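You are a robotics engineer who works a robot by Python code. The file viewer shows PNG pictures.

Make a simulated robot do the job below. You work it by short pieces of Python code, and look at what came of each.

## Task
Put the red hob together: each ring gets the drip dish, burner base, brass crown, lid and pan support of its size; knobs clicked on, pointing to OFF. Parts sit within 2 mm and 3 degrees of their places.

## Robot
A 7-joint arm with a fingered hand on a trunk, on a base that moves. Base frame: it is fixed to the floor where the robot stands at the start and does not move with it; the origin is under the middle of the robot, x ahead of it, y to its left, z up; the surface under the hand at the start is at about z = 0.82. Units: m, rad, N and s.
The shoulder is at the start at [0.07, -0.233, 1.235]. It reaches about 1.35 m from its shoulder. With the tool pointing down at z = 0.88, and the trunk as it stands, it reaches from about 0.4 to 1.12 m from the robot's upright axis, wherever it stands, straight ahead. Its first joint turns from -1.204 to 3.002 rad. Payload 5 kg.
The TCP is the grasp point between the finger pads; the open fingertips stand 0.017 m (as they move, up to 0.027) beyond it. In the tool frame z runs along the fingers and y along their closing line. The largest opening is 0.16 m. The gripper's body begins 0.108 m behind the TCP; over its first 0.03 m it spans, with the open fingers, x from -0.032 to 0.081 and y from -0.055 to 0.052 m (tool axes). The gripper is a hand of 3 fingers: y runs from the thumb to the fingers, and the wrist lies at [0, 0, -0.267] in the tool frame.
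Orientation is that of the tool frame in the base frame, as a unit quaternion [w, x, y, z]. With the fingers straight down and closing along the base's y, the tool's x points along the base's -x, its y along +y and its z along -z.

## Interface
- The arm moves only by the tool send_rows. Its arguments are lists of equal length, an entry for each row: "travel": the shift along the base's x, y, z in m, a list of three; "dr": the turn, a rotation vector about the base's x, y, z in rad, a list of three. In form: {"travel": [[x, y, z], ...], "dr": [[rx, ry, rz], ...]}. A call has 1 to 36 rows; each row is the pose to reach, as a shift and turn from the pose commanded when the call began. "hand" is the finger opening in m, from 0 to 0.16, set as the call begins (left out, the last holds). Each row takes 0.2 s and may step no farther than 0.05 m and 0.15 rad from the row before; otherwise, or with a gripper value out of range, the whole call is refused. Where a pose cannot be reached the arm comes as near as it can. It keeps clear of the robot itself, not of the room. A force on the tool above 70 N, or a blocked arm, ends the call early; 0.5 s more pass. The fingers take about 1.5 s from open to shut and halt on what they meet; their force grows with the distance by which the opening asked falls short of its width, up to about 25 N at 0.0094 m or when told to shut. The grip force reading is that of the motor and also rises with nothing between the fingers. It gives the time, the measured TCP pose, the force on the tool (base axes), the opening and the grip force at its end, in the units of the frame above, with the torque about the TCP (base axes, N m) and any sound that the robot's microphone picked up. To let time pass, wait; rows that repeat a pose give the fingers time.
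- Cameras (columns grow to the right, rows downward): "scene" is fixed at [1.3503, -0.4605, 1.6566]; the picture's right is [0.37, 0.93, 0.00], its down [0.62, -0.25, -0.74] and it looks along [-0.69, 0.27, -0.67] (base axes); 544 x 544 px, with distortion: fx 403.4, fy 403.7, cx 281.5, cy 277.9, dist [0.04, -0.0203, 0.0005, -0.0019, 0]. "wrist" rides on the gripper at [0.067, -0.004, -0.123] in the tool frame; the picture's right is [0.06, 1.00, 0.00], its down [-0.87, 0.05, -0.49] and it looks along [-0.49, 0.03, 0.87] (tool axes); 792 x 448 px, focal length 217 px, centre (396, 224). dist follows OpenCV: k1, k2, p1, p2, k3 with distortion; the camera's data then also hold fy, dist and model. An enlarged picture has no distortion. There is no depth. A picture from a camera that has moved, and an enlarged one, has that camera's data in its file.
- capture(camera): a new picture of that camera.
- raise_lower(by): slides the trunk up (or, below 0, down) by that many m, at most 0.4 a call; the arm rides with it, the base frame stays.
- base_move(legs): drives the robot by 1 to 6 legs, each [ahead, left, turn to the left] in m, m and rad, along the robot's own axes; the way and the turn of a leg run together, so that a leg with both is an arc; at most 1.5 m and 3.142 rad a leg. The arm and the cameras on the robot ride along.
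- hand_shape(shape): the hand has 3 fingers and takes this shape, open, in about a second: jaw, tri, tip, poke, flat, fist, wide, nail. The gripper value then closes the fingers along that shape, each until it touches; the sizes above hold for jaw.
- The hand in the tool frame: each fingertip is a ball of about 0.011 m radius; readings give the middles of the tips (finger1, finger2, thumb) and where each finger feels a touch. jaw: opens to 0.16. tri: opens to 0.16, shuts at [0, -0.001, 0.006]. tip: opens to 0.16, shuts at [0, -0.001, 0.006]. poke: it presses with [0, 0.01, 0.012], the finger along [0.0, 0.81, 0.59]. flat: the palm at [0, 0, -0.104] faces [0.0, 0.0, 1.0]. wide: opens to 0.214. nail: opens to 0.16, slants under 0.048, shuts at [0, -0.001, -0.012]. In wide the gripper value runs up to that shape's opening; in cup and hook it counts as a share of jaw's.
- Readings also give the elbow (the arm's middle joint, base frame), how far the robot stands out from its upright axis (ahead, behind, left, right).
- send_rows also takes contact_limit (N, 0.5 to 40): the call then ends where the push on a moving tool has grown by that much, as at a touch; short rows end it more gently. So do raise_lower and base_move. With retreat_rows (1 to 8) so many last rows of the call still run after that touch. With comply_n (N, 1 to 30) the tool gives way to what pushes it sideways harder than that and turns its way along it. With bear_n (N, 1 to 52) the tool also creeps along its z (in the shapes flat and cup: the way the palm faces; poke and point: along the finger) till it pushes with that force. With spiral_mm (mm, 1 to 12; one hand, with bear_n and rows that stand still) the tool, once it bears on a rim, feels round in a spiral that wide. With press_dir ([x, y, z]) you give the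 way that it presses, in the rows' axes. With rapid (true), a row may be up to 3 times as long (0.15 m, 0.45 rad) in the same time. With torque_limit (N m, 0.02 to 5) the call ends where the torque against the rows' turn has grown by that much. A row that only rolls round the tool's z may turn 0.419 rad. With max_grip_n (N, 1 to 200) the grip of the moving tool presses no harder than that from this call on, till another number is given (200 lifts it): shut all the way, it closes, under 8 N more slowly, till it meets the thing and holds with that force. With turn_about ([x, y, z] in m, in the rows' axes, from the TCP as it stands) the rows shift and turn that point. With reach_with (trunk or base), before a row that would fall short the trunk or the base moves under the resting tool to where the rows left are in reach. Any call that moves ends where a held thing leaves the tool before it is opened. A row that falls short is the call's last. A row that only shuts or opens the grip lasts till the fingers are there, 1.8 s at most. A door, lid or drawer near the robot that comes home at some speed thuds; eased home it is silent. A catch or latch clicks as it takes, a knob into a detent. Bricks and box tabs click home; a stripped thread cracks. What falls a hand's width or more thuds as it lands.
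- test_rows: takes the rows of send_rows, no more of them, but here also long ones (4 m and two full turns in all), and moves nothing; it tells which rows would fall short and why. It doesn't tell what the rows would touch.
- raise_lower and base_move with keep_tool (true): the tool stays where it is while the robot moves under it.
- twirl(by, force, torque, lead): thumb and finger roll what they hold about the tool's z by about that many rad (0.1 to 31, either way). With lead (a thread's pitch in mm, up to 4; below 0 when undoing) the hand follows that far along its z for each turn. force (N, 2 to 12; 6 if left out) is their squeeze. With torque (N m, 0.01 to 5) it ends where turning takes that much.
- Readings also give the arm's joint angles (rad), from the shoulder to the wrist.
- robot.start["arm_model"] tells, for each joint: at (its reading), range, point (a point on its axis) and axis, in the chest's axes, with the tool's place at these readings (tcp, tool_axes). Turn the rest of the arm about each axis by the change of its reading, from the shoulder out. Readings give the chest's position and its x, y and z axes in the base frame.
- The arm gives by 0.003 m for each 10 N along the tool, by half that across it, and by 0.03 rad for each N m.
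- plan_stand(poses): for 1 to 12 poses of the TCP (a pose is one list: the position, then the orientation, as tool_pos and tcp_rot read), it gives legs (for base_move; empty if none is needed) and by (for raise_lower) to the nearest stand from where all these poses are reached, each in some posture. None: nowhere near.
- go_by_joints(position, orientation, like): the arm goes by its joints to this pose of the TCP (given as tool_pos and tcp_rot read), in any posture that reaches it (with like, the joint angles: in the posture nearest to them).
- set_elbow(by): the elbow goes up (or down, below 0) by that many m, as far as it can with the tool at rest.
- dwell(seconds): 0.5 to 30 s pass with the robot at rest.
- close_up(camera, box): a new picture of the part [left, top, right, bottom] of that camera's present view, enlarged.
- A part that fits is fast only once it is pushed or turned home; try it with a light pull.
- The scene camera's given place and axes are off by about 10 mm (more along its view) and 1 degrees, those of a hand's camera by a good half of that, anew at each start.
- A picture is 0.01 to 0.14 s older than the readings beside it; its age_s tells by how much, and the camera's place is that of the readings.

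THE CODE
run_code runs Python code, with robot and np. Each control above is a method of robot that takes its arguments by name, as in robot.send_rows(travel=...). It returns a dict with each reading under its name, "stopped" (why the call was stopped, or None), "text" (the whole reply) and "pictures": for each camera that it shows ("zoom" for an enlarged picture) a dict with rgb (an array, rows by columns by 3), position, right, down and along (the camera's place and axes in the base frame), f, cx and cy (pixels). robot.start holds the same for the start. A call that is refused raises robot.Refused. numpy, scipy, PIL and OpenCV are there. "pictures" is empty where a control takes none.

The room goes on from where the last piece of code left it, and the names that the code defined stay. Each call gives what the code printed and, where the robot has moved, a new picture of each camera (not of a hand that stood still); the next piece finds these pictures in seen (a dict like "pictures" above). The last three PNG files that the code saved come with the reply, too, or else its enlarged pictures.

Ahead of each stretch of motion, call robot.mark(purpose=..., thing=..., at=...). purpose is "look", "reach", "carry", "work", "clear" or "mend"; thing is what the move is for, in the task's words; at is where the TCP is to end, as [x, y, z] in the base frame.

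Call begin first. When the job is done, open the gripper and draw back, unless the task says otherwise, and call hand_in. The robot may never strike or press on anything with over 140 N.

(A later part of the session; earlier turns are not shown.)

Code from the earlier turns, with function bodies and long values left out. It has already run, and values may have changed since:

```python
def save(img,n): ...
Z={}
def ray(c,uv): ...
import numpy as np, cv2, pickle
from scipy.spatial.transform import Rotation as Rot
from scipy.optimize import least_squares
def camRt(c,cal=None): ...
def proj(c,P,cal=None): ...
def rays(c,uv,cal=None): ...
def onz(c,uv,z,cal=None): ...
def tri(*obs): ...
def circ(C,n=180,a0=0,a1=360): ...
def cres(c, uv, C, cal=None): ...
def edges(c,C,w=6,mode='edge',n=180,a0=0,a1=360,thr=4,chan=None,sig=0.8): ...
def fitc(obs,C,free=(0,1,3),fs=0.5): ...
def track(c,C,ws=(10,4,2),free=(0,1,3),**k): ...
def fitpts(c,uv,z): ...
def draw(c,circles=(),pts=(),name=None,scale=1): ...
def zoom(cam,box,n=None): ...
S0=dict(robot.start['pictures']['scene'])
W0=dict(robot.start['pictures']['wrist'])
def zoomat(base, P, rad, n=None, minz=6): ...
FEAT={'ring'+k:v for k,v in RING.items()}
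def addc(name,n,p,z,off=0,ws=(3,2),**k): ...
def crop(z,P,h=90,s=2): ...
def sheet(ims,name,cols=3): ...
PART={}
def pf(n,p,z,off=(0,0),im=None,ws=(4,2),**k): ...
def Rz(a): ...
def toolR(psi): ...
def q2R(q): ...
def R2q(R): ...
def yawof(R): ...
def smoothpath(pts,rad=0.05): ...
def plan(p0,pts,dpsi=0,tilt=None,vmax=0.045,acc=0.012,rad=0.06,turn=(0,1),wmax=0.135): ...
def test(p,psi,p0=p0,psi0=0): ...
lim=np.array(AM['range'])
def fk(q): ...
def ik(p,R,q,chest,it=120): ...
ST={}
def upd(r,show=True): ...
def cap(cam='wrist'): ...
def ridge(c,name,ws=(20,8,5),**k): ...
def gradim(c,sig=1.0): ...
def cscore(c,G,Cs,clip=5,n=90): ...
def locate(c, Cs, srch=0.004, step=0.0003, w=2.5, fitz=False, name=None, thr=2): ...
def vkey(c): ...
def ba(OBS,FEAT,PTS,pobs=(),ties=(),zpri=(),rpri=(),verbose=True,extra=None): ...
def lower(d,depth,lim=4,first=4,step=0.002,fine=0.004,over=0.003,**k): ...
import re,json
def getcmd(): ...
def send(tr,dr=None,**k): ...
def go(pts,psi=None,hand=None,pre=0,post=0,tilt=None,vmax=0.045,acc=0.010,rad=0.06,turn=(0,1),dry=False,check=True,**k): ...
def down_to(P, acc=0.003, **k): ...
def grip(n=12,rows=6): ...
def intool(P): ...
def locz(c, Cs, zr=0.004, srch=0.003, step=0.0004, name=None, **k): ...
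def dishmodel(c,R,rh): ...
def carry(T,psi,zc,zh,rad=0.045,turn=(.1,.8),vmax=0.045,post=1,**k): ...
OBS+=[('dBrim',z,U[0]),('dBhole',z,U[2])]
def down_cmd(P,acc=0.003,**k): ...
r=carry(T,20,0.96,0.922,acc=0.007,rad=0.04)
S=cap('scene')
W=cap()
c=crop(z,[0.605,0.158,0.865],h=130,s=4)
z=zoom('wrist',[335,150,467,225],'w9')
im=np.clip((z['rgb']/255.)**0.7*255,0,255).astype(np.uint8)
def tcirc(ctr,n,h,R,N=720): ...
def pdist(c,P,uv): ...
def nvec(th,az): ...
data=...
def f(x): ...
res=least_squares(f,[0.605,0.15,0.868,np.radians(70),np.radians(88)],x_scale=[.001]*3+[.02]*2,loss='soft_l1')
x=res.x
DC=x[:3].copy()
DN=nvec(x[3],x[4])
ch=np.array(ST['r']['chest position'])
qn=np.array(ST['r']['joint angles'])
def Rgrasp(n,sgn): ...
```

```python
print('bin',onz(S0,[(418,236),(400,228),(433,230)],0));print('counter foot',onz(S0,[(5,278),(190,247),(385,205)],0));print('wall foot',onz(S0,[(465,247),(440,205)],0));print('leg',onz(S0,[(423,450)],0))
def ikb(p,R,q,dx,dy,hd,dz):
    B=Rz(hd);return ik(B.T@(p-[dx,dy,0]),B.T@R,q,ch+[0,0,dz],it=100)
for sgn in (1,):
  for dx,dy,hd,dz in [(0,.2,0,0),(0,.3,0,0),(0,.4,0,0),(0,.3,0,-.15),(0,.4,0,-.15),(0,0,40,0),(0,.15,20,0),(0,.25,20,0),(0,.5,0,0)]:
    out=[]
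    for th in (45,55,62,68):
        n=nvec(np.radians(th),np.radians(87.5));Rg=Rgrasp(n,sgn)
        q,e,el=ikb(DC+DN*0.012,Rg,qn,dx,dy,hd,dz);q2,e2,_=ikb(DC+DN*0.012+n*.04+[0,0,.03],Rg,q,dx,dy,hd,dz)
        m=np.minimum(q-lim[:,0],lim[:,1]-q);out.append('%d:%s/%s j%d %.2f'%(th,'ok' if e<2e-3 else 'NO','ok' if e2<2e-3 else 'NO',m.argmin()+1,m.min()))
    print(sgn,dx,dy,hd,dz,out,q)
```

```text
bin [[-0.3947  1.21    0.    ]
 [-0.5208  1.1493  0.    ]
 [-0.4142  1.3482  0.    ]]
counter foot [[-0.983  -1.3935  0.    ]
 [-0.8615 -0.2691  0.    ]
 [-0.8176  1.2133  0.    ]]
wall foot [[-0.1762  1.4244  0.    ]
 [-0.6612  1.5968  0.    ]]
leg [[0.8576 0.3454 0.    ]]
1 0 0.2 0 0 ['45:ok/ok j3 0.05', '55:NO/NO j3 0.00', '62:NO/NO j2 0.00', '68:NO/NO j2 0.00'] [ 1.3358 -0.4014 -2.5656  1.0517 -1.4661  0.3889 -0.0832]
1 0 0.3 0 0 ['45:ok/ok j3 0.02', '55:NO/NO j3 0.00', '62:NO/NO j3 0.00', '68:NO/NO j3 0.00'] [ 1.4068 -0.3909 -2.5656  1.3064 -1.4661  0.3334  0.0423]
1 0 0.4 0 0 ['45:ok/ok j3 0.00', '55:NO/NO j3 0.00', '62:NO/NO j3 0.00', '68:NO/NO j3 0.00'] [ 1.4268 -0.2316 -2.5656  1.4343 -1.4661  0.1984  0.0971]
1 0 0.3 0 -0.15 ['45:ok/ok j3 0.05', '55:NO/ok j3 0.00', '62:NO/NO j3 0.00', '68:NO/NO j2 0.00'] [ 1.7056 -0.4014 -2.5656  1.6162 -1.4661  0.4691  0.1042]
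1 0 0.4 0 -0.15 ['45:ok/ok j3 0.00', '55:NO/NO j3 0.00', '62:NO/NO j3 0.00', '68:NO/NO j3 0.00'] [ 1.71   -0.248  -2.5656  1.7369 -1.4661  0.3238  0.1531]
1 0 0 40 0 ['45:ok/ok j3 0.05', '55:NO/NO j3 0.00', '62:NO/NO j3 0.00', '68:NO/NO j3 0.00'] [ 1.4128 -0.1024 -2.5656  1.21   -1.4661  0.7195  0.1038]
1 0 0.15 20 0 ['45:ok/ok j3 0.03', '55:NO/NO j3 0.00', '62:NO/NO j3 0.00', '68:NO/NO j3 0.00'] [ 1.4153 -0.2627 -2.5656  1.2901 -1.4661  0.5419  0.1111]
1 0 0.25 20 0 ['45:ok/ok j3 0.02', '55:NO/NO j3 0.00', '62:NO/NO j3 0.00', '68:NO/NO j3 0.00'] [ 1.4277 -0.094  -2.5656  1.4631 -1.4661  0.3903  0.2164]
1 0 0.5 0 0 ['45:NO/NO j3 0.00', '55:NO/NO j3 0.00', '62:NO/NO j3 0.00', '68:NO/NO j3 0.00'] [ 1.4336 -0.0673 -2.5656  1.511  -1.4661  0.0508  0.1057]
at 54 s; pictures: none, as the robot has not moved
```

```python
YE=0.1290;ZE=0.8793;AZ=np.radians(87.5)
def lean(th):
    # underside centre, normal, up-direction of the dish when it leans at th
    th=np.radians(th);n=nvec(th,AZ);u=np.array([-np.cos(th)*np.cos(AZ),-np.cos(th)*np.sin(AZ),np.sin(th)])
    s=(ZE-0.82)/np.sin(th);E=np.array([0.6104,YE+0.004,ZE-0.001])
    return E-u*(s-0.0505),n,u
print(lean(67.7),DC)
for th in (25,30,35,40,45):
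    c,n,u=lean(46);Rg=Rgrasp(nvec(np.radians(th),AZ),1);Pg=c+n*0.013
    t=robot.test_rows(travel=[(Pg-ST['cmd']).tolist()],dr=[Rot.from_matrix(Rg@toolR(45).T).as_rotvec().tolist()])['text'];print(th,t)
    for dz in (0,-.1,-.2):
        q,e,el=ikb(Pg,Rg,qn,0,0,0,dz);print('   ',dz,q,round(e,4))
```

```text
(array([0.6106, 0.1382, 0.8657]), array([0.0404, 0.9243, 0.3795]), array([-0.0166, -0.3791,  0.9252])) [0.6106 0.1395 0.8663]
25 every row is in reach
fingertips at the last pose, as now bent (base frame): [[0.603, 0.153, 0.864], [0.6, 0.18, 0.851], [0.629, 0.166, 0.859]]
    0 [ 1.4829 -0.3257 -2.2609  1.3199 -1.3376  0.1414  0.1255] 0.0
    -0.1 [ 1.6787 -0.3223 -2.2395  1.478  -1.306   0.2744  0.2005] 0.0
    -0.2 [ 1.869  -0.3143 -2.2058  1.5888 -1.2734  0.4101  0.2361] 0.0
30 every row is in reach
fingertips at the last pose, as now bent (base frame): [[0.603, 0.153, 0.865], [0.6, 0.179, 0.851], [0.629, 0.165, 0.86]]
    0 [ 1.4699 -0.3953 -2.3123  1.2366 -1.3936  0.2032  0.0977] 0.0
    -0.1 [ 1.6724 -0.3911 -2.2848  1.4072 -1.3592  0.3372  0.1703] 0.0
    -0.2 [ 1.8683 -0.3836 -2.247   1.5262 -1.325   0.4717  0.2008] 0.0
35 would fall short: row 1 (row 1: joint 2, 5 at its end (1 is at the shoulder); short by 0.007 m and 0.07 rad; the last pose is in reach with the trunk moved by -0.3 m; with reach_with the robot looks for a place from which the rows are in reach)
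fingertips at the last pose, as now bent (base frame): [[0.603, 0.153, 0.867], [0.6, 0.178, 0.85], [0.629, 0.165, 0.86]]
    0 [ 1.438  -0.4014 -2.3543  1.1413 -1.4661  0.2441  0.0507] 0.0669
    -0.1 [ 1.6474 -0.4014 -2.3209  1.3273 -1.4364  0.3808  0.1217] 0.0587
    -0.2 [ 1.8504 -0.4014 -2.2813  1.4565 -1.4008  0.5177  0.1482] 0.0505
40 would fall short: row 1 (row 1: joint 2, 5 at its end (1 is at the shoulder); short by 0.019 m and 0.175 rad; no clear posture reaches the last pose from here; it does with the base 0.071 m ahead and 0.071 to the left; it does with the tool turned by [0.192, 0.14, -0.122] rad about the base axes; with reach_with the robot looks for a place from which the rows are in reach)
fingertips at the last pose, as now bent (base frame): [[0.603, 0.153, 0.868], [0.6, 0.176, 0.849], [0.629, 0.165, 0.86]]
    0 [ 1.4162 -0.4014 -2.4381  1.0575 -1.4661  0.3149  0.0116] 0.1456
    -0.1 [ 1.6297 -0.4014 -2.3843  1.2547 -1.4661  0.44    0.0763] 0.1342
    -0.2 [ 1.8313 -0.4014 -2.328   1.3896 -1.4661  0.564   0.0921] 0.1224
45 would fall short: row 1 (row 1: joint 2, 5 at its end (1 is at the shoulder); short by 0.028 m and 0.279 rad; no clear posture reaches the last pose from here; it does with the base 0.0 m ahead and 0.1 to the left and the trunk moved by -0.3; it does with the tool turned by [0.262, -0.017, 0.0] rad about the base axes; with reach_with the robot looks for a place from which the rows are in reach)
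fingertips at the last pose, as now bent (base frame): [[0.603, 0.153, 0.87], [0.6, 0.175, 0.849], [0.629, 0.164, 0.86]]
    0 [ 1.3859 -0.4014 -2.533   0.9787 -1.4661  0.3845 -0.0315] 0.2193
    -0.1 [ 1.6126 -0.4014 -2.4668  1.191  -1.4661  0.508   0.0328] 0.2118
    -0.2 [ 1.8244 -0.4014 -2.4031  1.3352 -1.4661  0.6292  0.0438] 0.2023
at 54 s; pictures: scene, wrist
```

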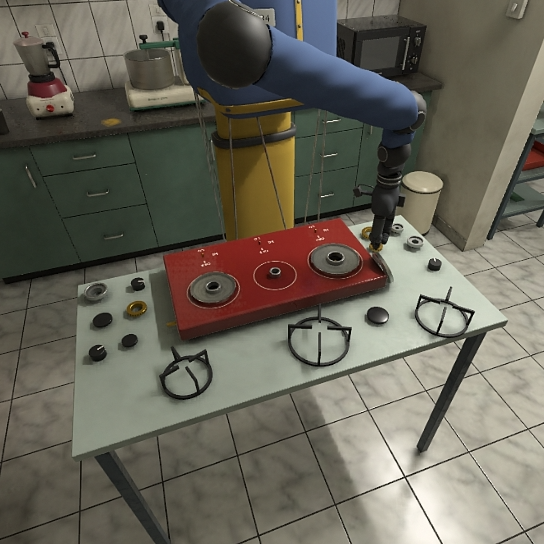

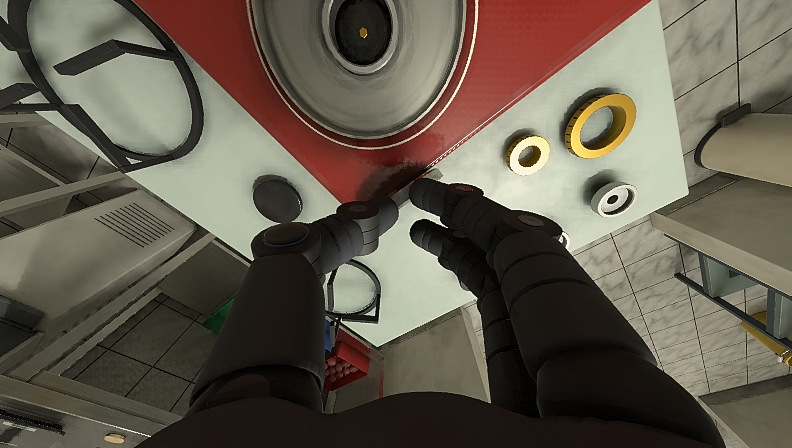

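```python
LIB8=r'''
def getcmd():
    est=[];R=ST['Rc']
    for e in (0.,0.00025,0.0005,0.00075):
        t=robot.test_rows(travel=[[e,e,e]],dr=[[0,0,0]])['text']
        tips=np.array(json.loads(re.search(r'(\[\[.*\]\])',t).group(1)))
        est.append((tips-ST['tips']@R.T).mean(0)-e)
    ST['cmd']=np.mean(est,0);return ST['cmd']
def send(tr,dr=None,**k):
    tr=np.atleast_2d(np.array(tr,float));dr=np.zeros_like(tr) if dr is None else np.atleast_2d(dr)
    r=upd(robot.send_rows(travel=tr.tolist(),dr=dr.tolist(),**k))
    if r['stopped'] and (abs(dr).max()>1e-6 or 'measured one' in r['stopped']):
        ST['Rc']=ST['R'].copy();ST['psi']+=(yawof(ST['Rc'])-ST['psi']+180)%360-180
    else:
        ST['Rc']=Rot.from_rotvec(dr[-1]).as_matrix()@ST['Rc'];g=ST['psi']+np.degrees(dr[-1][2]);ST['psi']=g+(yawof(ST['Rc'])-g+180)%360-180
    if r['stopped'] or 'bear_n' in k or 'comply_n' in k: old=ST['cmd']+tr[-1];getcmd();print('   cmd (read back)',ST['cmd'],'planned',old)
    else: ST['cmd']=ST['cmd']+tr[-1]
    print('   p-cmd mm',np.round((ST['p']-ST['cmd'])*1e3,1))
    if 'sound' in r['text'] or 'heard' in r['text']: print([l for l in r['text'].split('\n') if 'sound' in l or 'heard' in l])
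    return r
def go(pts,psi=None,Rt=None,hand=None,pre=0,post=0,vmax=0.045,acc=0.010,rad=0.06,turn=(0,1),dry=False,check=True,**k):
    if psi is None and Rt is None: dpsi=0;tilt=None
    else:
        if Rt is None: Rt=toolR(psi)
        if psi is None: psi=ST['psi']+(yawof(Rt)-ST['psi']+180)%360-180
        dpsi=psi-ST['psi'];tilt=Rot.from_matrix(Rt@(Rz(dpsi)@ST['Rc']).T).as_rotvec()
    tr,dr=plan(ST['cmd'],np.atleast_2d(pts),dpsi,tilt,vmax,acc,rad,turn)
    tr=np.vstack([np.zeros((pre,3)),tr]+[tr[-1:]]*post);dr=np.vstack([np.zeros((pre,3)),dr]+[dr[-1:]]*post)
    assert len(tr)<=36,len(tr)
    if check:
        t=robot.test_rows(travel=tr.tolist(),dr=dr.tolist())['text']
        if dry: print(len(tr),t);return
        assert 'every row is in reach' in t,t
    if hand is not None: k['hand']=hand
    ps=ST['psi']+dpsi;r=send(tr,dr,**k)
    if not r['stopped']: ST['psi']=ps
    return r
'''
open('lib8.py','w').write(LIB8);exec(LIB8)
r=upd(robot.dwell(seconds=0.5)) if False else None
# commanded orientation after the stop: from the predicted fingertips
def cmdR():
    P=[]
    for e in (0.,0.00025,0.0005,0.00075):
        t=robot.test_rows(travel=[[e,e,e]],dr=[[0,0,0]])['text'];P.append(np.array(json.loads(re.search(r'(\[\[.*\]\])',t).group(1)))-e)
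    return np.mean(P,0)
print(cmdR(),ST['cmd'],ST['R'])
Wn=cap();Rw=np.array([Wn['right'],Wn['down'],Wn['along']]).T
Mcam=toolR(0).T@Rot.from_rotvec(np.radians([-.11,-.11,0])).as_matrix()@np.array([W0['right'],W0['down'],W0['along']]).T
Rnow=Rw@Mcam.T;print('yaw now',yawof(Rnow),'tcp now',Wn['position']-Rnow@[0.067,-0.004,-0.123])
```

```text
[[0.5714 0.1199 0.9536]
 [0.5896 0.1439 0.9539]
 [0.6004 0.1121 0.9556]] [0.587  0.1185 0.961 ] [[-0.7067 -0.7075  0.0048]
 [-0.7074  0.7068  0.0041]
 [-0.0063 -0.0004 -1.    ]]
yaw now 45.190130339014935 tcp now [0.5916 0.124  0.9597]
at 54 s; pictures: scene, wrist
```

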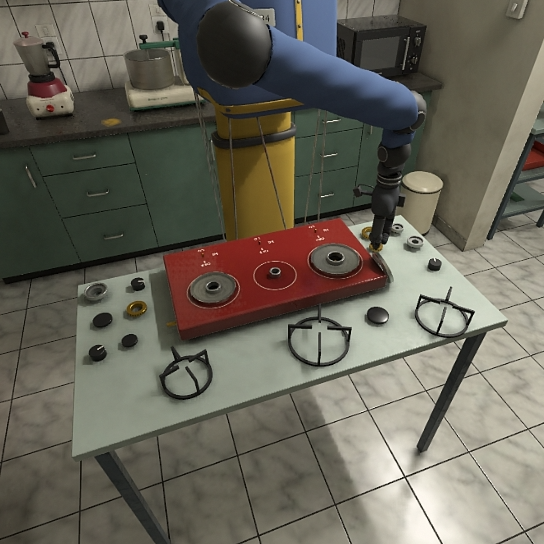

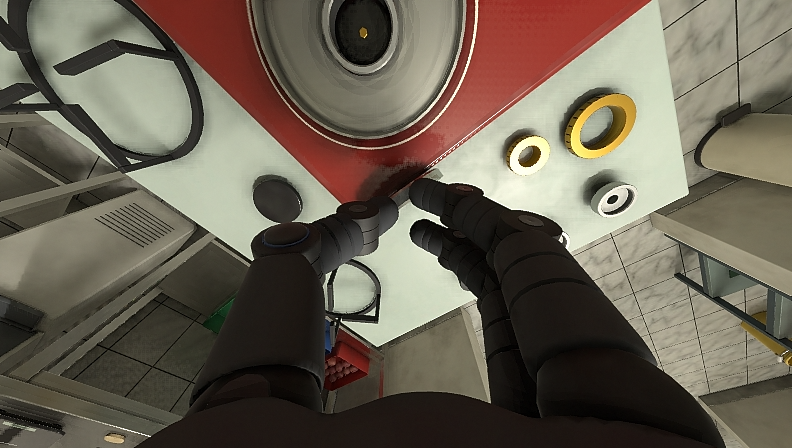

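```python
ST['cmd']=np.array([0.5902,0.1254,0.9603]);ST['Rc']=ST['R'].copy();ST['psi']=yawof(ST['Rc'])
Rp=Rgrasp(nvec(np.radians(25),AZ),1);TH=np.array([0,-0.0745,0.0053])
def ball(th,gap=0,phi=25):
    c,n,u=lean(th);c=c+[0,0.001,0.0005];f=np.radians(phi)
    return c+n*0.010+u*0.052+(0.011+gap)*(np.cos(f)*n+np.sin(f)*u)
for th in (67.7,60,52,46,41): print(th,ball(th))
P1=ball(67.7,0.008)-Rp@TH;print(P1)
robot.mark(purpose='mend',thing='small drip dish',at=P1.tolist())
r=go([P1+[0,0.004,0.025],P1],Rt=Rp,hand=0.125,turn=(0,.8),vmax=0.02,acc=0.006,rad=0.02,post=1)
print(getcmd())
W=cap();z=zoomat(W,DC,.08,'w10');draw(z,[],[proj(z,tcirc(DC,DN,h,R,90)) for h,R in [(.01,.052),(.002,.0167)]],name='t1')
S=cap('scene');z=zoomat(S,DC+[0,0,.02],.06);save(z['rgb'],'t2.png')
```

```text
67.7 [0.6105 0.1361 0.9262]
60 [0.6103 0.132  0.9223]
52 [0.6102 0.1301 0.9162]
46 [0.6103 0.1312 0.9104]
41 [0.6104 0.1345 0.9049]
[0.5364 0.147  0.9369]
t 56.4 p [0.5352 0.1443 0.9371] psi 87.8 tilt [-24.73   1.05] F [-0.4, -0.3, 0.6] T [0.01, -0.01, 0.0] w 0.1242 ff 0.1 stop: None
   tips [[0.0149, 0.0722, 0.0061], [-0.0148, 0.0733, 0.006], [0.0004, -0.0749, 0.005]] q [1.62, -0.297, -2.203, 1.63, -1.33, 0.168, 0.351]
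    {"joints allow a turn about the tool's z of": [2.618, -3.316]}
   p-cmd mm [-1.2 -2.7  0.2]
[0.5357 0.1443 0.9372]
at 56 s; pictures: scene, wrist, t1.png, t2.png
```

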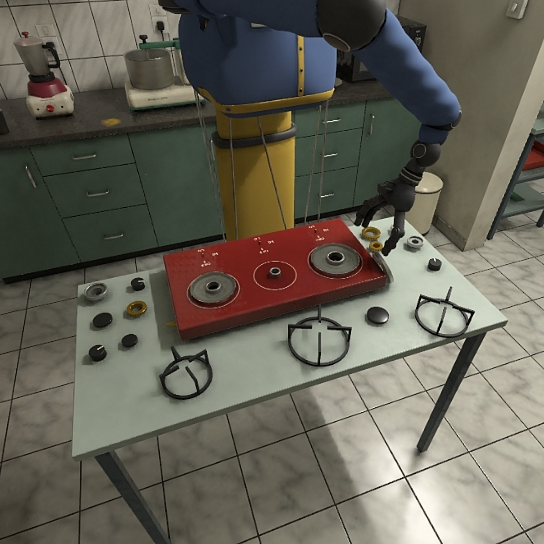

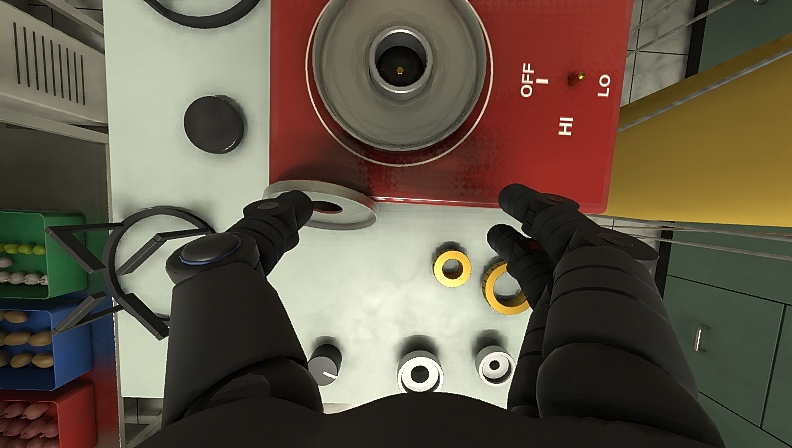

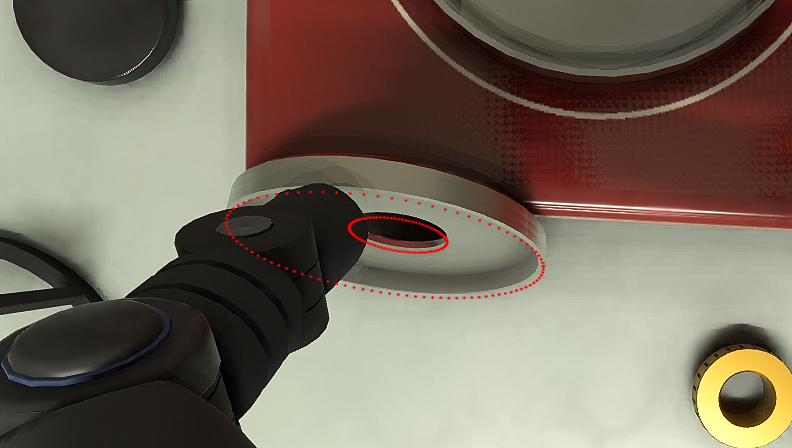

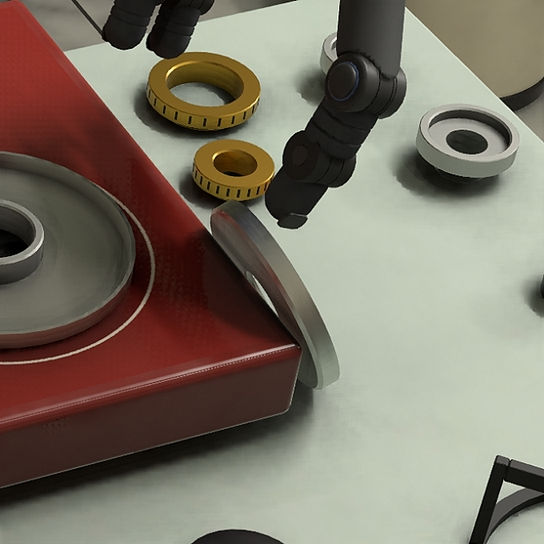

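```python
for n in ['bM','bS','k3','cS','lL']: zoomat(W,PART[n][:3]+[0,0,.002],.04,'w10'+n)
W10=W
TH=ST['tips'][2].copy();sh=np.array([-0.0005,-0.0012,0.0005])
pts=[ball(67.7,0.004),ball(67.7,0.001)]+[ball(t) for t in (66,64,62,60,58,56,54,52,50,48,46.5,45,43.5,42.5,42)]
tr=np.array([p+sh-Rp@TH-ST['cmd'] for p in pts])
robot.mark(purpose='mend',thing='small drip dish',at=(ST['cmd']+tr[-1]).tolist())
r=send(tr,contact_limit=4)
W=cap();z=zoomat(W,DC+[0,.01,0],.08,'w11');save(z['rgb'],'t1.png')
S=cap('scene');z=zoomat(S,DC+[0,.01,.0],.06,'s11');save(z['rgb'],'t2.png')
```

```text
t 60.1 p [0.5343 0.1397 0.9114] psi 87.6 tilt [-24.73   1.09] F [0.1, -0.1, -0.5] T [-0.01, 0.0, 0.02] w 0.1242 ff 0.0 stop: None
   tips [[0.0149, 0.0722, 0.0061], [-0.0148, 0.0733, 0.006], [0.0004, -0.0749, 0.005]] q [1.585, -0.297, -2.229, 1.613, -1.314, 0.138, 0.347]
    {"joints allow a turn about the tool's z of": [2.618, -3.316]}
   p-cmd mm [-0.9  1.6  0.5]
at 60 s; pictures: scene, wrist, t1.png, t2.png
```

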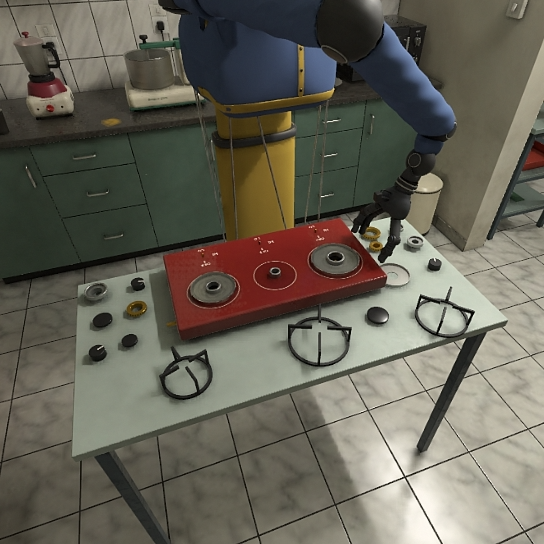

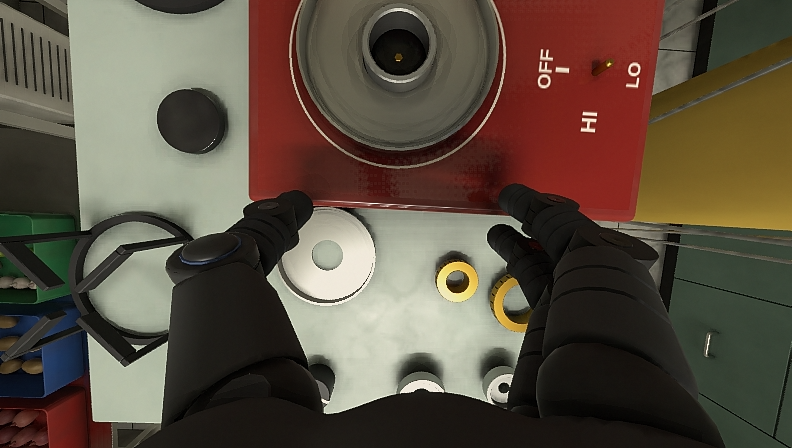

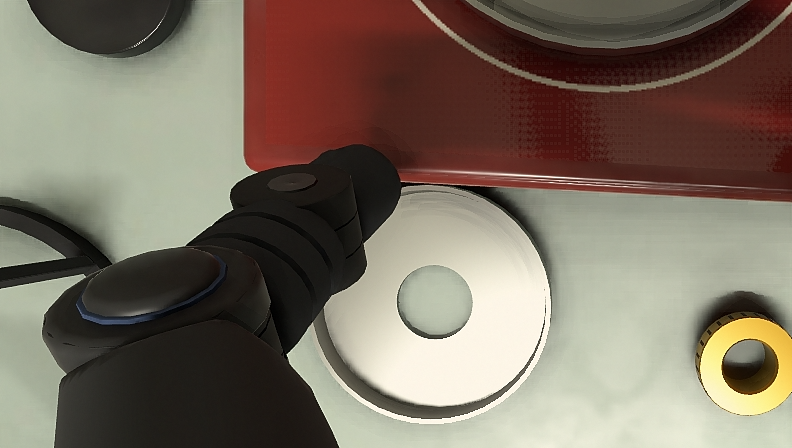

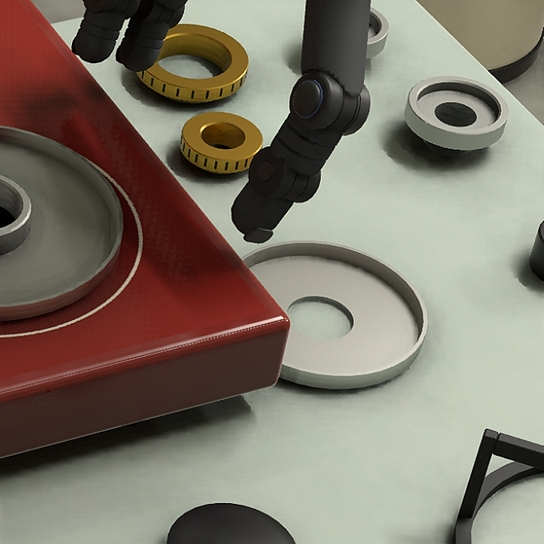

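```python
z=Z['w11'];C=fitpts(z,[(397,302),(434,265),(472,302),(435,339)],0.822);print(C)
o,U=locz(z,dishmodel([C[0],C[1],0.83],0.0518,0.0167),zr=0.002,w=2,name='t1')
Cs=fitpts(Z['s11'],[(300,241),(427,325),(340,376),(380,258)],0.83);print(Cs)
P=o[0][:3].copy()
robot.mark(purpose='mend',thing='small drip dish',at=[P[0],P[1],0.837])
c=ST['cmd']
r=go([(c[0]+0.02,c[1]+0.025,0.92),(P[0],P[1],0.905),(P[0],P[1],0.846)],psi=80,hand=0.118,turn=(0,.6),vmax=0.025,acc=0.006,rad=0.03)
W=cap();z=zoomat(W,P,.065,'w12')
o,U=locz(z,dishmodel(P,0.0518,0.0167),zr=0.002,w=2,name='t1');print(intool(o[0]))
```

```text
[0.6114 0.185  0.822  0.0166]
located [0.6109 0.1848 0.8312] shift mm [0.03 0.28 0.18] n [139, 121, 180] res 0.15 r [0.0519, 0.0497, 0.0167]
[0.612  0.1873 0.83   0.0519]
t 62.6 p [0.6107 0.1852 0.8484] psi 80.0 tilt [0.1  0.24] F [-0.2, 0.2, -0.7] T [0.04, 0.01, 0.01] w 0.1177 ff 0.1 stop: None
   tips [[0.0141, 0.0702, 0.0061], [-0.0145, 0.0698, 0.0067], [0.0001, -0.0703, 0.0054]] q [1.504, -0.077, -2.194, 1.587, -0.955, -0.077, 0.264]
    {"joints allow a turn about the tool's z of": [2.967, -3.491]}
   p-cmd mm [-0.2  0.4  2.4]
located [0.6106 0.1851 0.8307] shift mm [-0.09 -0.04  0.53] n [159, 162, 180] res 0.21 r [0.0519, 0.0498, 0.0167]
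[ 0.0002 -0.0001  0.0177]
at 63 s; pictures: scene, wrist, t1.png
```

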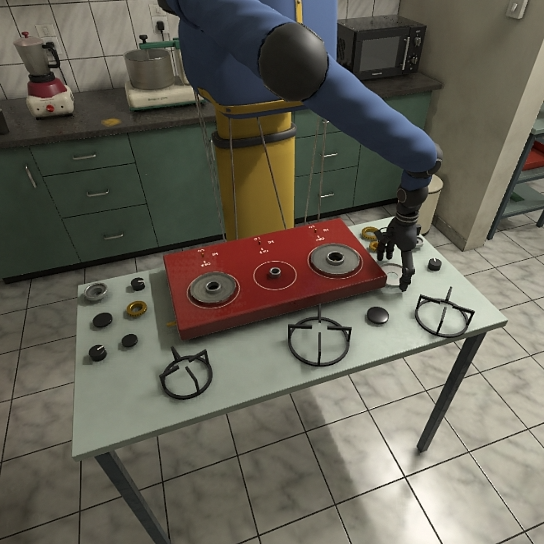

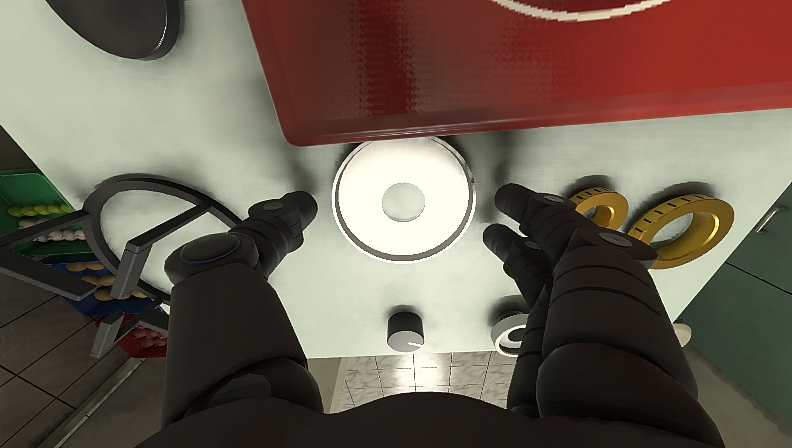

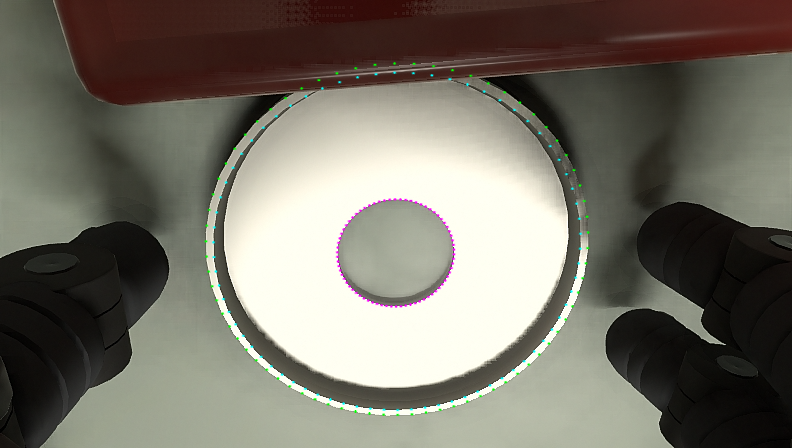

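```python
robot.mark(purpose='mend',thing='small drip dish',at=[0.6106,0.1851,0.836])
r=send([[0,0,-z] for z in (0.002,0.004,0.006,0.007,0.008,0.009,0.010,0.011,0.012,0.013)],contact_limit=4)
r=send([[0,0,0]]*8,hand=0.0,max_grip_n=10,bear_n=4);print(r['text'])
W=cap();z=zoomat(W,P,.075,'w13')
o,U=locz(z,dishmodel(P,0.0518,0.0167),zr=0.002,w=2,name='t1');print(intool(o[0]))
```

```text
t 64.9 p [0.6107 0.1843 0.8375] psi 80.0 tilt [0.1  0.24] F [-0.2, -0.7, 0.6] T [0.04, 0.05, 0.04] w 0.1178 ff 0.0 stop: stopped in row 9: the force on the tool changed by as much as was asked; the commanded pose now lies on the row's line, as far along as the tool got
   tips [[0.0141, 0.0702, 0.0061], [-0.0148, 0.0705, 0.0061], [0.0001, -0.0703, 0.0054]] q [1.491, -0.079, -2.199, 1.571, -0.949, -0.08, 0.253]
    {'touch': [None, [-0.0155, 0.0741, 0.0176], None], "joints allow a turn about the tool's z of": [2.967, -3.491], 'stopped in row 9': "the force on the tool changed by as much as was asked; the commanded pose now lies on the row's line, as far along as the tool got"}
   cmd (read back) [0.6116 0.1844 0.8373] planned [0.6109 0.1848 0.833 ]
   p-cmd mm [-0.9 -0.1  0.2]
t 68.0 p [0.6106 0.1843 0.8377] psi 79.9 tilt [0.19 0.31] F [-1.3, -0.3, 3.4] T [-0.04, 0.2, -0.02] w 0.0935 ff 9.6 stop: None
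   tips [[0.0151, 0.0572, 0.0063], [-0.0149, 0.0572, 0.0063], [-0.0005, -0.061, 0.0057]] q [1.489, -0.075, -2.197, 1.573, -0.946, -0.08, 0.251]
    {'mean force': [-1.01, 0.1, 4.01], 'touch': [[0.0156, 0.0529, 0.0118], [-0.0131, 0.0489, 0.0068], [0.0006, -0.0517, 0.0068]], "joints allow a turn about the tool's z of": [2.967, -3.491]}
   cmd (read back) [0.611  0.1846 0.8371] planned [0.6116 0.1844 0.8373]
   p-cmd mm [-0.4 -0.3  0.6]
t: 68.0
tool_pos: [0.6106, 0.1843, 0.8377]
tcp_rot: [-0.001, -0.642, 0.767, 0.003]
force: [-1.3, -0.3, 3.4]
mean force: [-1.01, 0.1, 4.01]
torque: [-0.04, 0.2, -0.02]
gripper_width: 0.0935
finger_force: 9.6
shape: jaw
fingertips: [[0.0151, 0.0572, 0.0063], [-0.0149, 0.0572, 0.0063], [-0.0005, -0.061, 0.0057]]
touch: [[0.0156, 0.0529, 0.0118], [-0.0131, 0.0489, 0.0068], [0.0006, -0.0517, 0.0068]]
joint angles: [1.489, -0.075, -2.197, 1.573, -0.946, -0.08, 0.251]
elbow: [0.6246, -0.1599, 1.4495]
joints allow a turn about the tool's z of: [2.967, -3.491]
trunk travel left (down, up): [-0.908, 0.032]
robot x, y, heading: [0.003, 0.0028, 0.002]
stands out: [0.707, 0.28, 0.28, 0.309]
chest position: [0.0062, -0.0016, 1.517]
chest axes: [[1.0, 0.0, -0.0044], [0.0, 1.0, 0.0011], [0.0044, -0.0011, 1.0]]
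located [0.6117 0.1851 0.8311] shift mm [-0.26  0.09 -0.11] n [144, 151, 180] res 0.22 r [0.0519, 0.0498, 0.0166]
[-0.001  -0.0009  0.0066]
at 68 s; pictures: scene, wrist, t1.png
```

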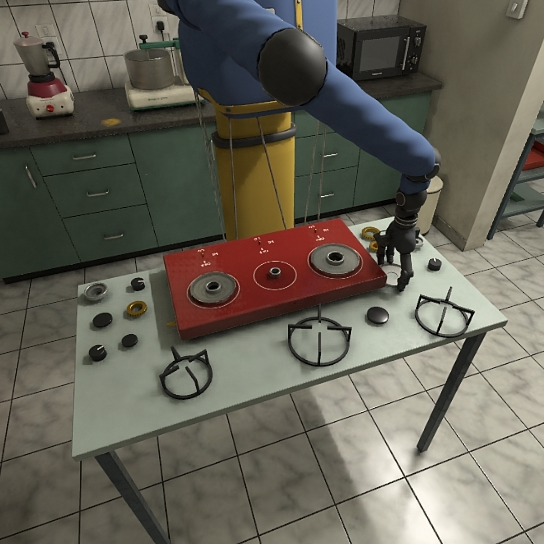

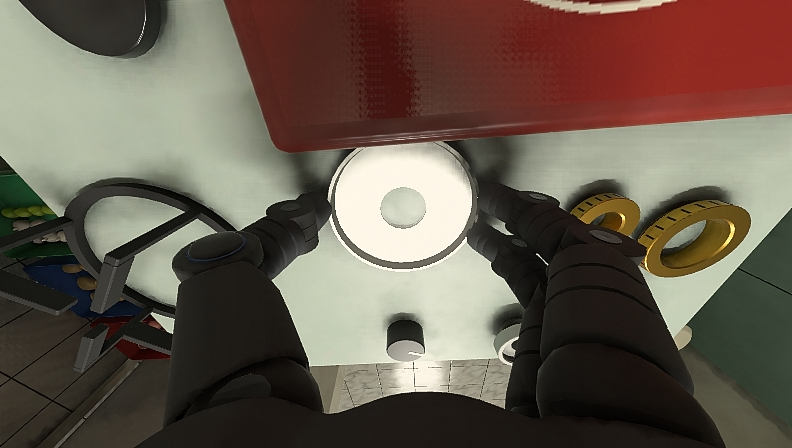

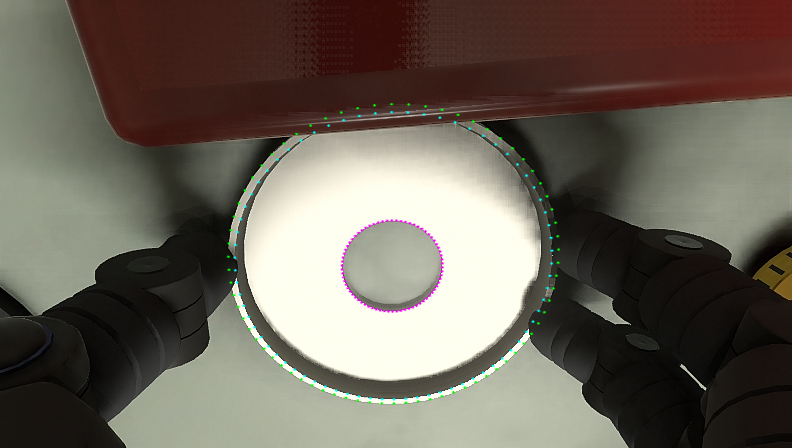

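```python
robot.mark(purpose='carry',thing='small drip dish',at=[0.533,-0.1697,0.898])
r=send([[0,y,z] for y,z in ((0,0.001),(0.001,0.003),(0.003,0.006),(0.005,0.009),(0.006,0.011),(0.006,0.012))])
W=cap();z=zoomat(W,P+[0,.006,.012],.075,'w14')
o,U=locz(z,dishmodel(ST['p']+ST['R']@[-0.001,-0.001,0.0066],0.0518,0.0167),zr=0.002,w=2,name='t1');print(intool(o[0]))
```

```text
t 69.5 p [0.6112 0.1908 0.8495] psi 80.0 tilt [ 0.31 -0.19] F [-0.1, -0.4, -0.1] T [-0.01, -0.01, 0.01] w 0.0934 ff 9.9 stop: None
   tips [[0.0151, 0.0572, 0.0063], [-0.0149, 0.0572, 0.0063], [0.0001, -0.0618, 0.005]] q [1.503, -0.079, -2.185, 1.585, -0.958, -0.084, 0.264]
    {'touch': [[0.0151, 0.0493, 0.0066], [-0.0129, 0.0494, 0.0069], [0.0012, -0.0532, 0.0067]], "joints allow a turn about the tool's z of": [2.967, -3.491]}
   p-cmd mm [0.2 0.2 0.4]
located [0.6121 0.1909 0.843 ] shift mm [ 0.29 -0.11  0.12] n [156, 164, 180] res 0.23 r [0.0519, 0.0498, 0.0166]
[-0.0002 -0.0008  0.0065]
at 70 s; pictures: scene, wrist, t1.png
```

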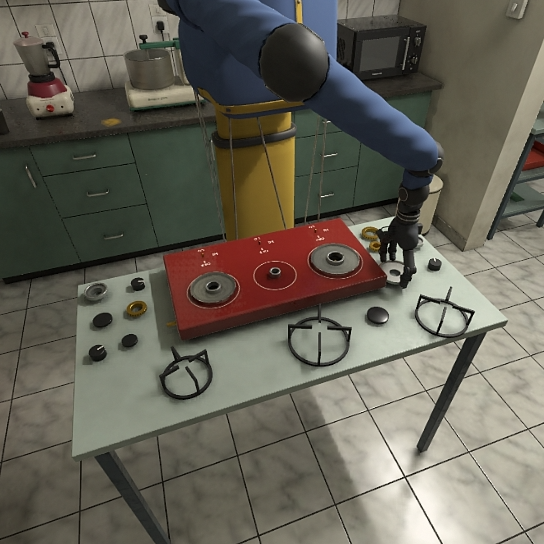

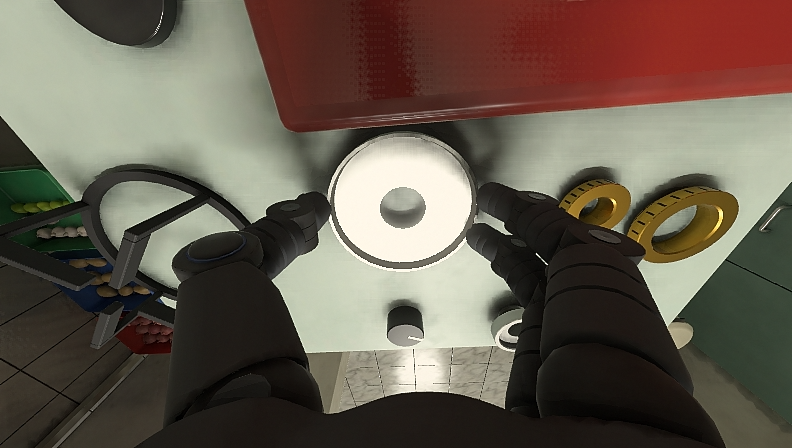

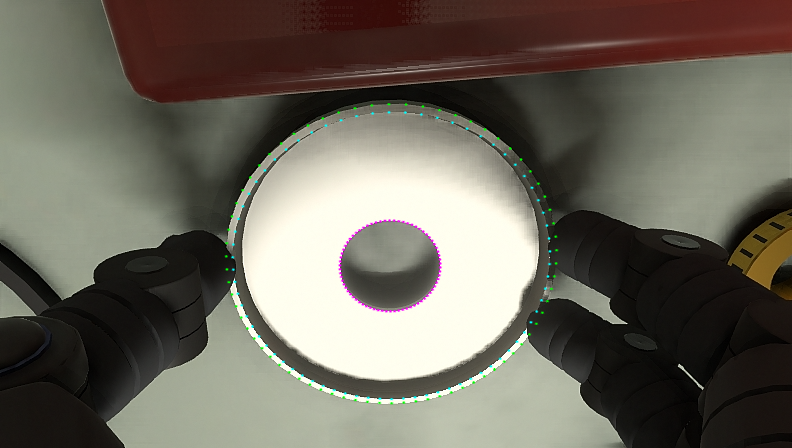

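```python
off=intool(o[0]);psi=55
T=FEAT['ringS'][:2]-(toolR(psi)@off)[:2]
robot.mark(purpose='carry',thing='small drip dish',at=[T[0],T[1],0.897])
r=carry(T,psi,0.948,0.920,acc=0.005,rad=0.028,vmax=0.03)
assert not r['stopped']
W=cap();z=zoomat(W,FEAT['ringS'],.075,'w15S')
uv,C=ridge(z,'ringS',ws=(20,8,5),a0=psi+90,a1=psi+270);print('ring',len(uv),C);OBS.append(('ringS',z,uv))
o,U=locz(z,dishmodel(ST['p']+ST['R']@off,0.0518,0.0167),zr=0.001,srch=0.002,w=2);print(intool(o[0]))
draw(z,o+[C,[C[0],C[1],C[2]+.015,.0157]],name='t2')
d=C[:2]-o[0][:2];print(d,d+(ST['p']-ST['cmd'])[:2])
```

```text
t 74.5 p [ 0.5322 -0.1689  0.9201] psi 55.2 tilt [0.1  0.05] F [0.4, 1.6, 0.2] T [0.02, -0.03, 0.05] w 0.0931 ff 10.1 stop: None
   tips [[0.0151, 0.0572, 0.0063], [-0.0149, 0.0572, 0.0063], [0.0001, -0.0618, 0.005]] q [1.557, 0.632, -2.161, 2.157, -1.061, -0.33, 0.48]
    {'touch': [[0.0145, 0.0473, 0.0066], [-0.0122, 0.0489, 0.0075], [0.0008, -0.053, 0.0073]], "joints allow a turn about the tool's z of": [2.443, -3.491]}
   p-cmd mm [-0.1  0.5  0.1]
ring 186 [ 0.5332 -0.1704  0.8795  0.0614]
located [ 0.5343 -0.1693  0.9131] shift mm [-0.16 -0.18  0.45] n [114, 125, 169] res 0.18 r [0.0518, 0.0498, 0.0167]
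[-0.0009 -0.0019  0.007 ]
[-0.0011 -0.0012] [-0.0012 -0.0006]
at 74 s; pictures: scene, wrist, t2.png
```

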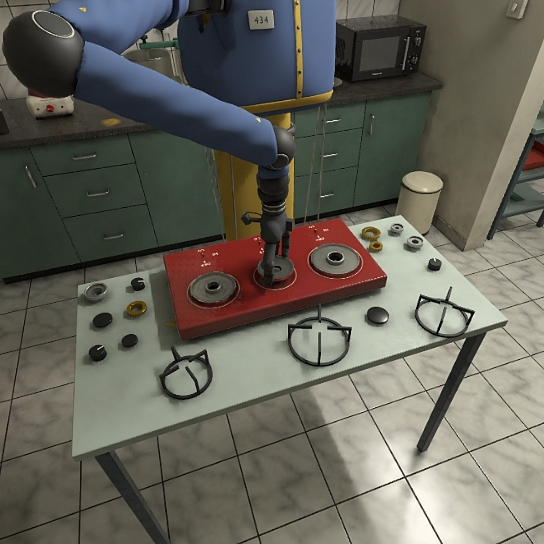

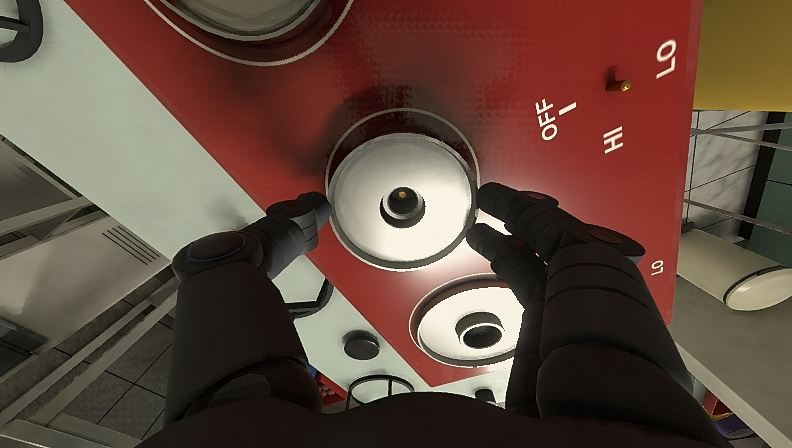

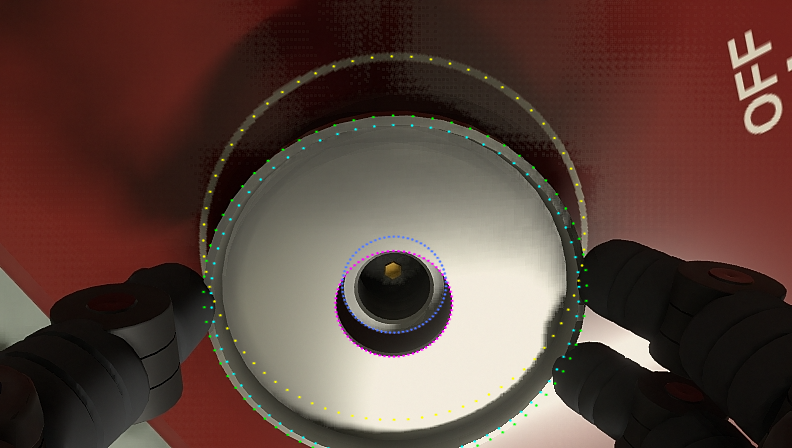

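```python
W15=W;zoomat(W,[0.381,-0.163,0.885],.02,'w15stem')
robot.mark(purpose='carry',thing='small drip dish',at=[0.5311,-0.170,0.897])
r=lower([-0.0011,-0.0009],o[0][2]-0.010-C[2],first=2)
# size of the bases from two views
def partfit(n,views,C0,name=None):
    obs=[];ims=[]
    for v in views:
        c=Z[v];o,U=locate(c,[C0],srch=0.005,step=0.0004,w=3);obs.append((c,U[0]))
    C,res=fitc(obs,C0,free=(0,1,2,3));print(n,C,np.median(abs(res)))
    return C
sheet([draw(Z[v],[np.r_[PART[v[-2:]][:2]+[0,-0.002],0.842,PART[v[-2:]][3]]]) for v in ['w7bM','w10bM','w6bS','w10bS']],'t1',2)
```

```text
t 78.0 p [ 0.5314 -0.1692  0.8994] psi 55.2 tilt [0.2  0.11] F [0.7, -0.2, 1.1] T [0.05, 0.09, -0.01] w 0.093 ff 10.2 stop: stopped in row 15: the force on the tool changed by as much as was asked; the commanded pose now lies on the row's line, as far along as the tool got
   tips [[0.0151, 0.0572, 0.0063], [-0.0149, 0.0572, 0.0063], [0.0001, -0.0618, 0.005]] q [1.522, 0.63, -2.166, 2.129, -1.042, -0.353, 0.452]
    {'touch': [[0.0136, 0.0504, 0.0089], [-0.0138, 0.0476, 0.007], [0.0011, -0.0534, 0.0075]], "joints allow a turn about the tool's z of": [2.618, -3.491], 'stopped in row 15': "the force on the tool changed by as much as was asked; the commanded pose now lies on the row's line, as far along as the tool got"}
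   cmd (read back) [ 0.5313 -0.1702  0.8984] planned [ 0.5312 -0.1703  0.893 ]
   p-cmd mm [0.1 1.  1. ]
at 78 s; pictures: scene, wrist, t1.png
```

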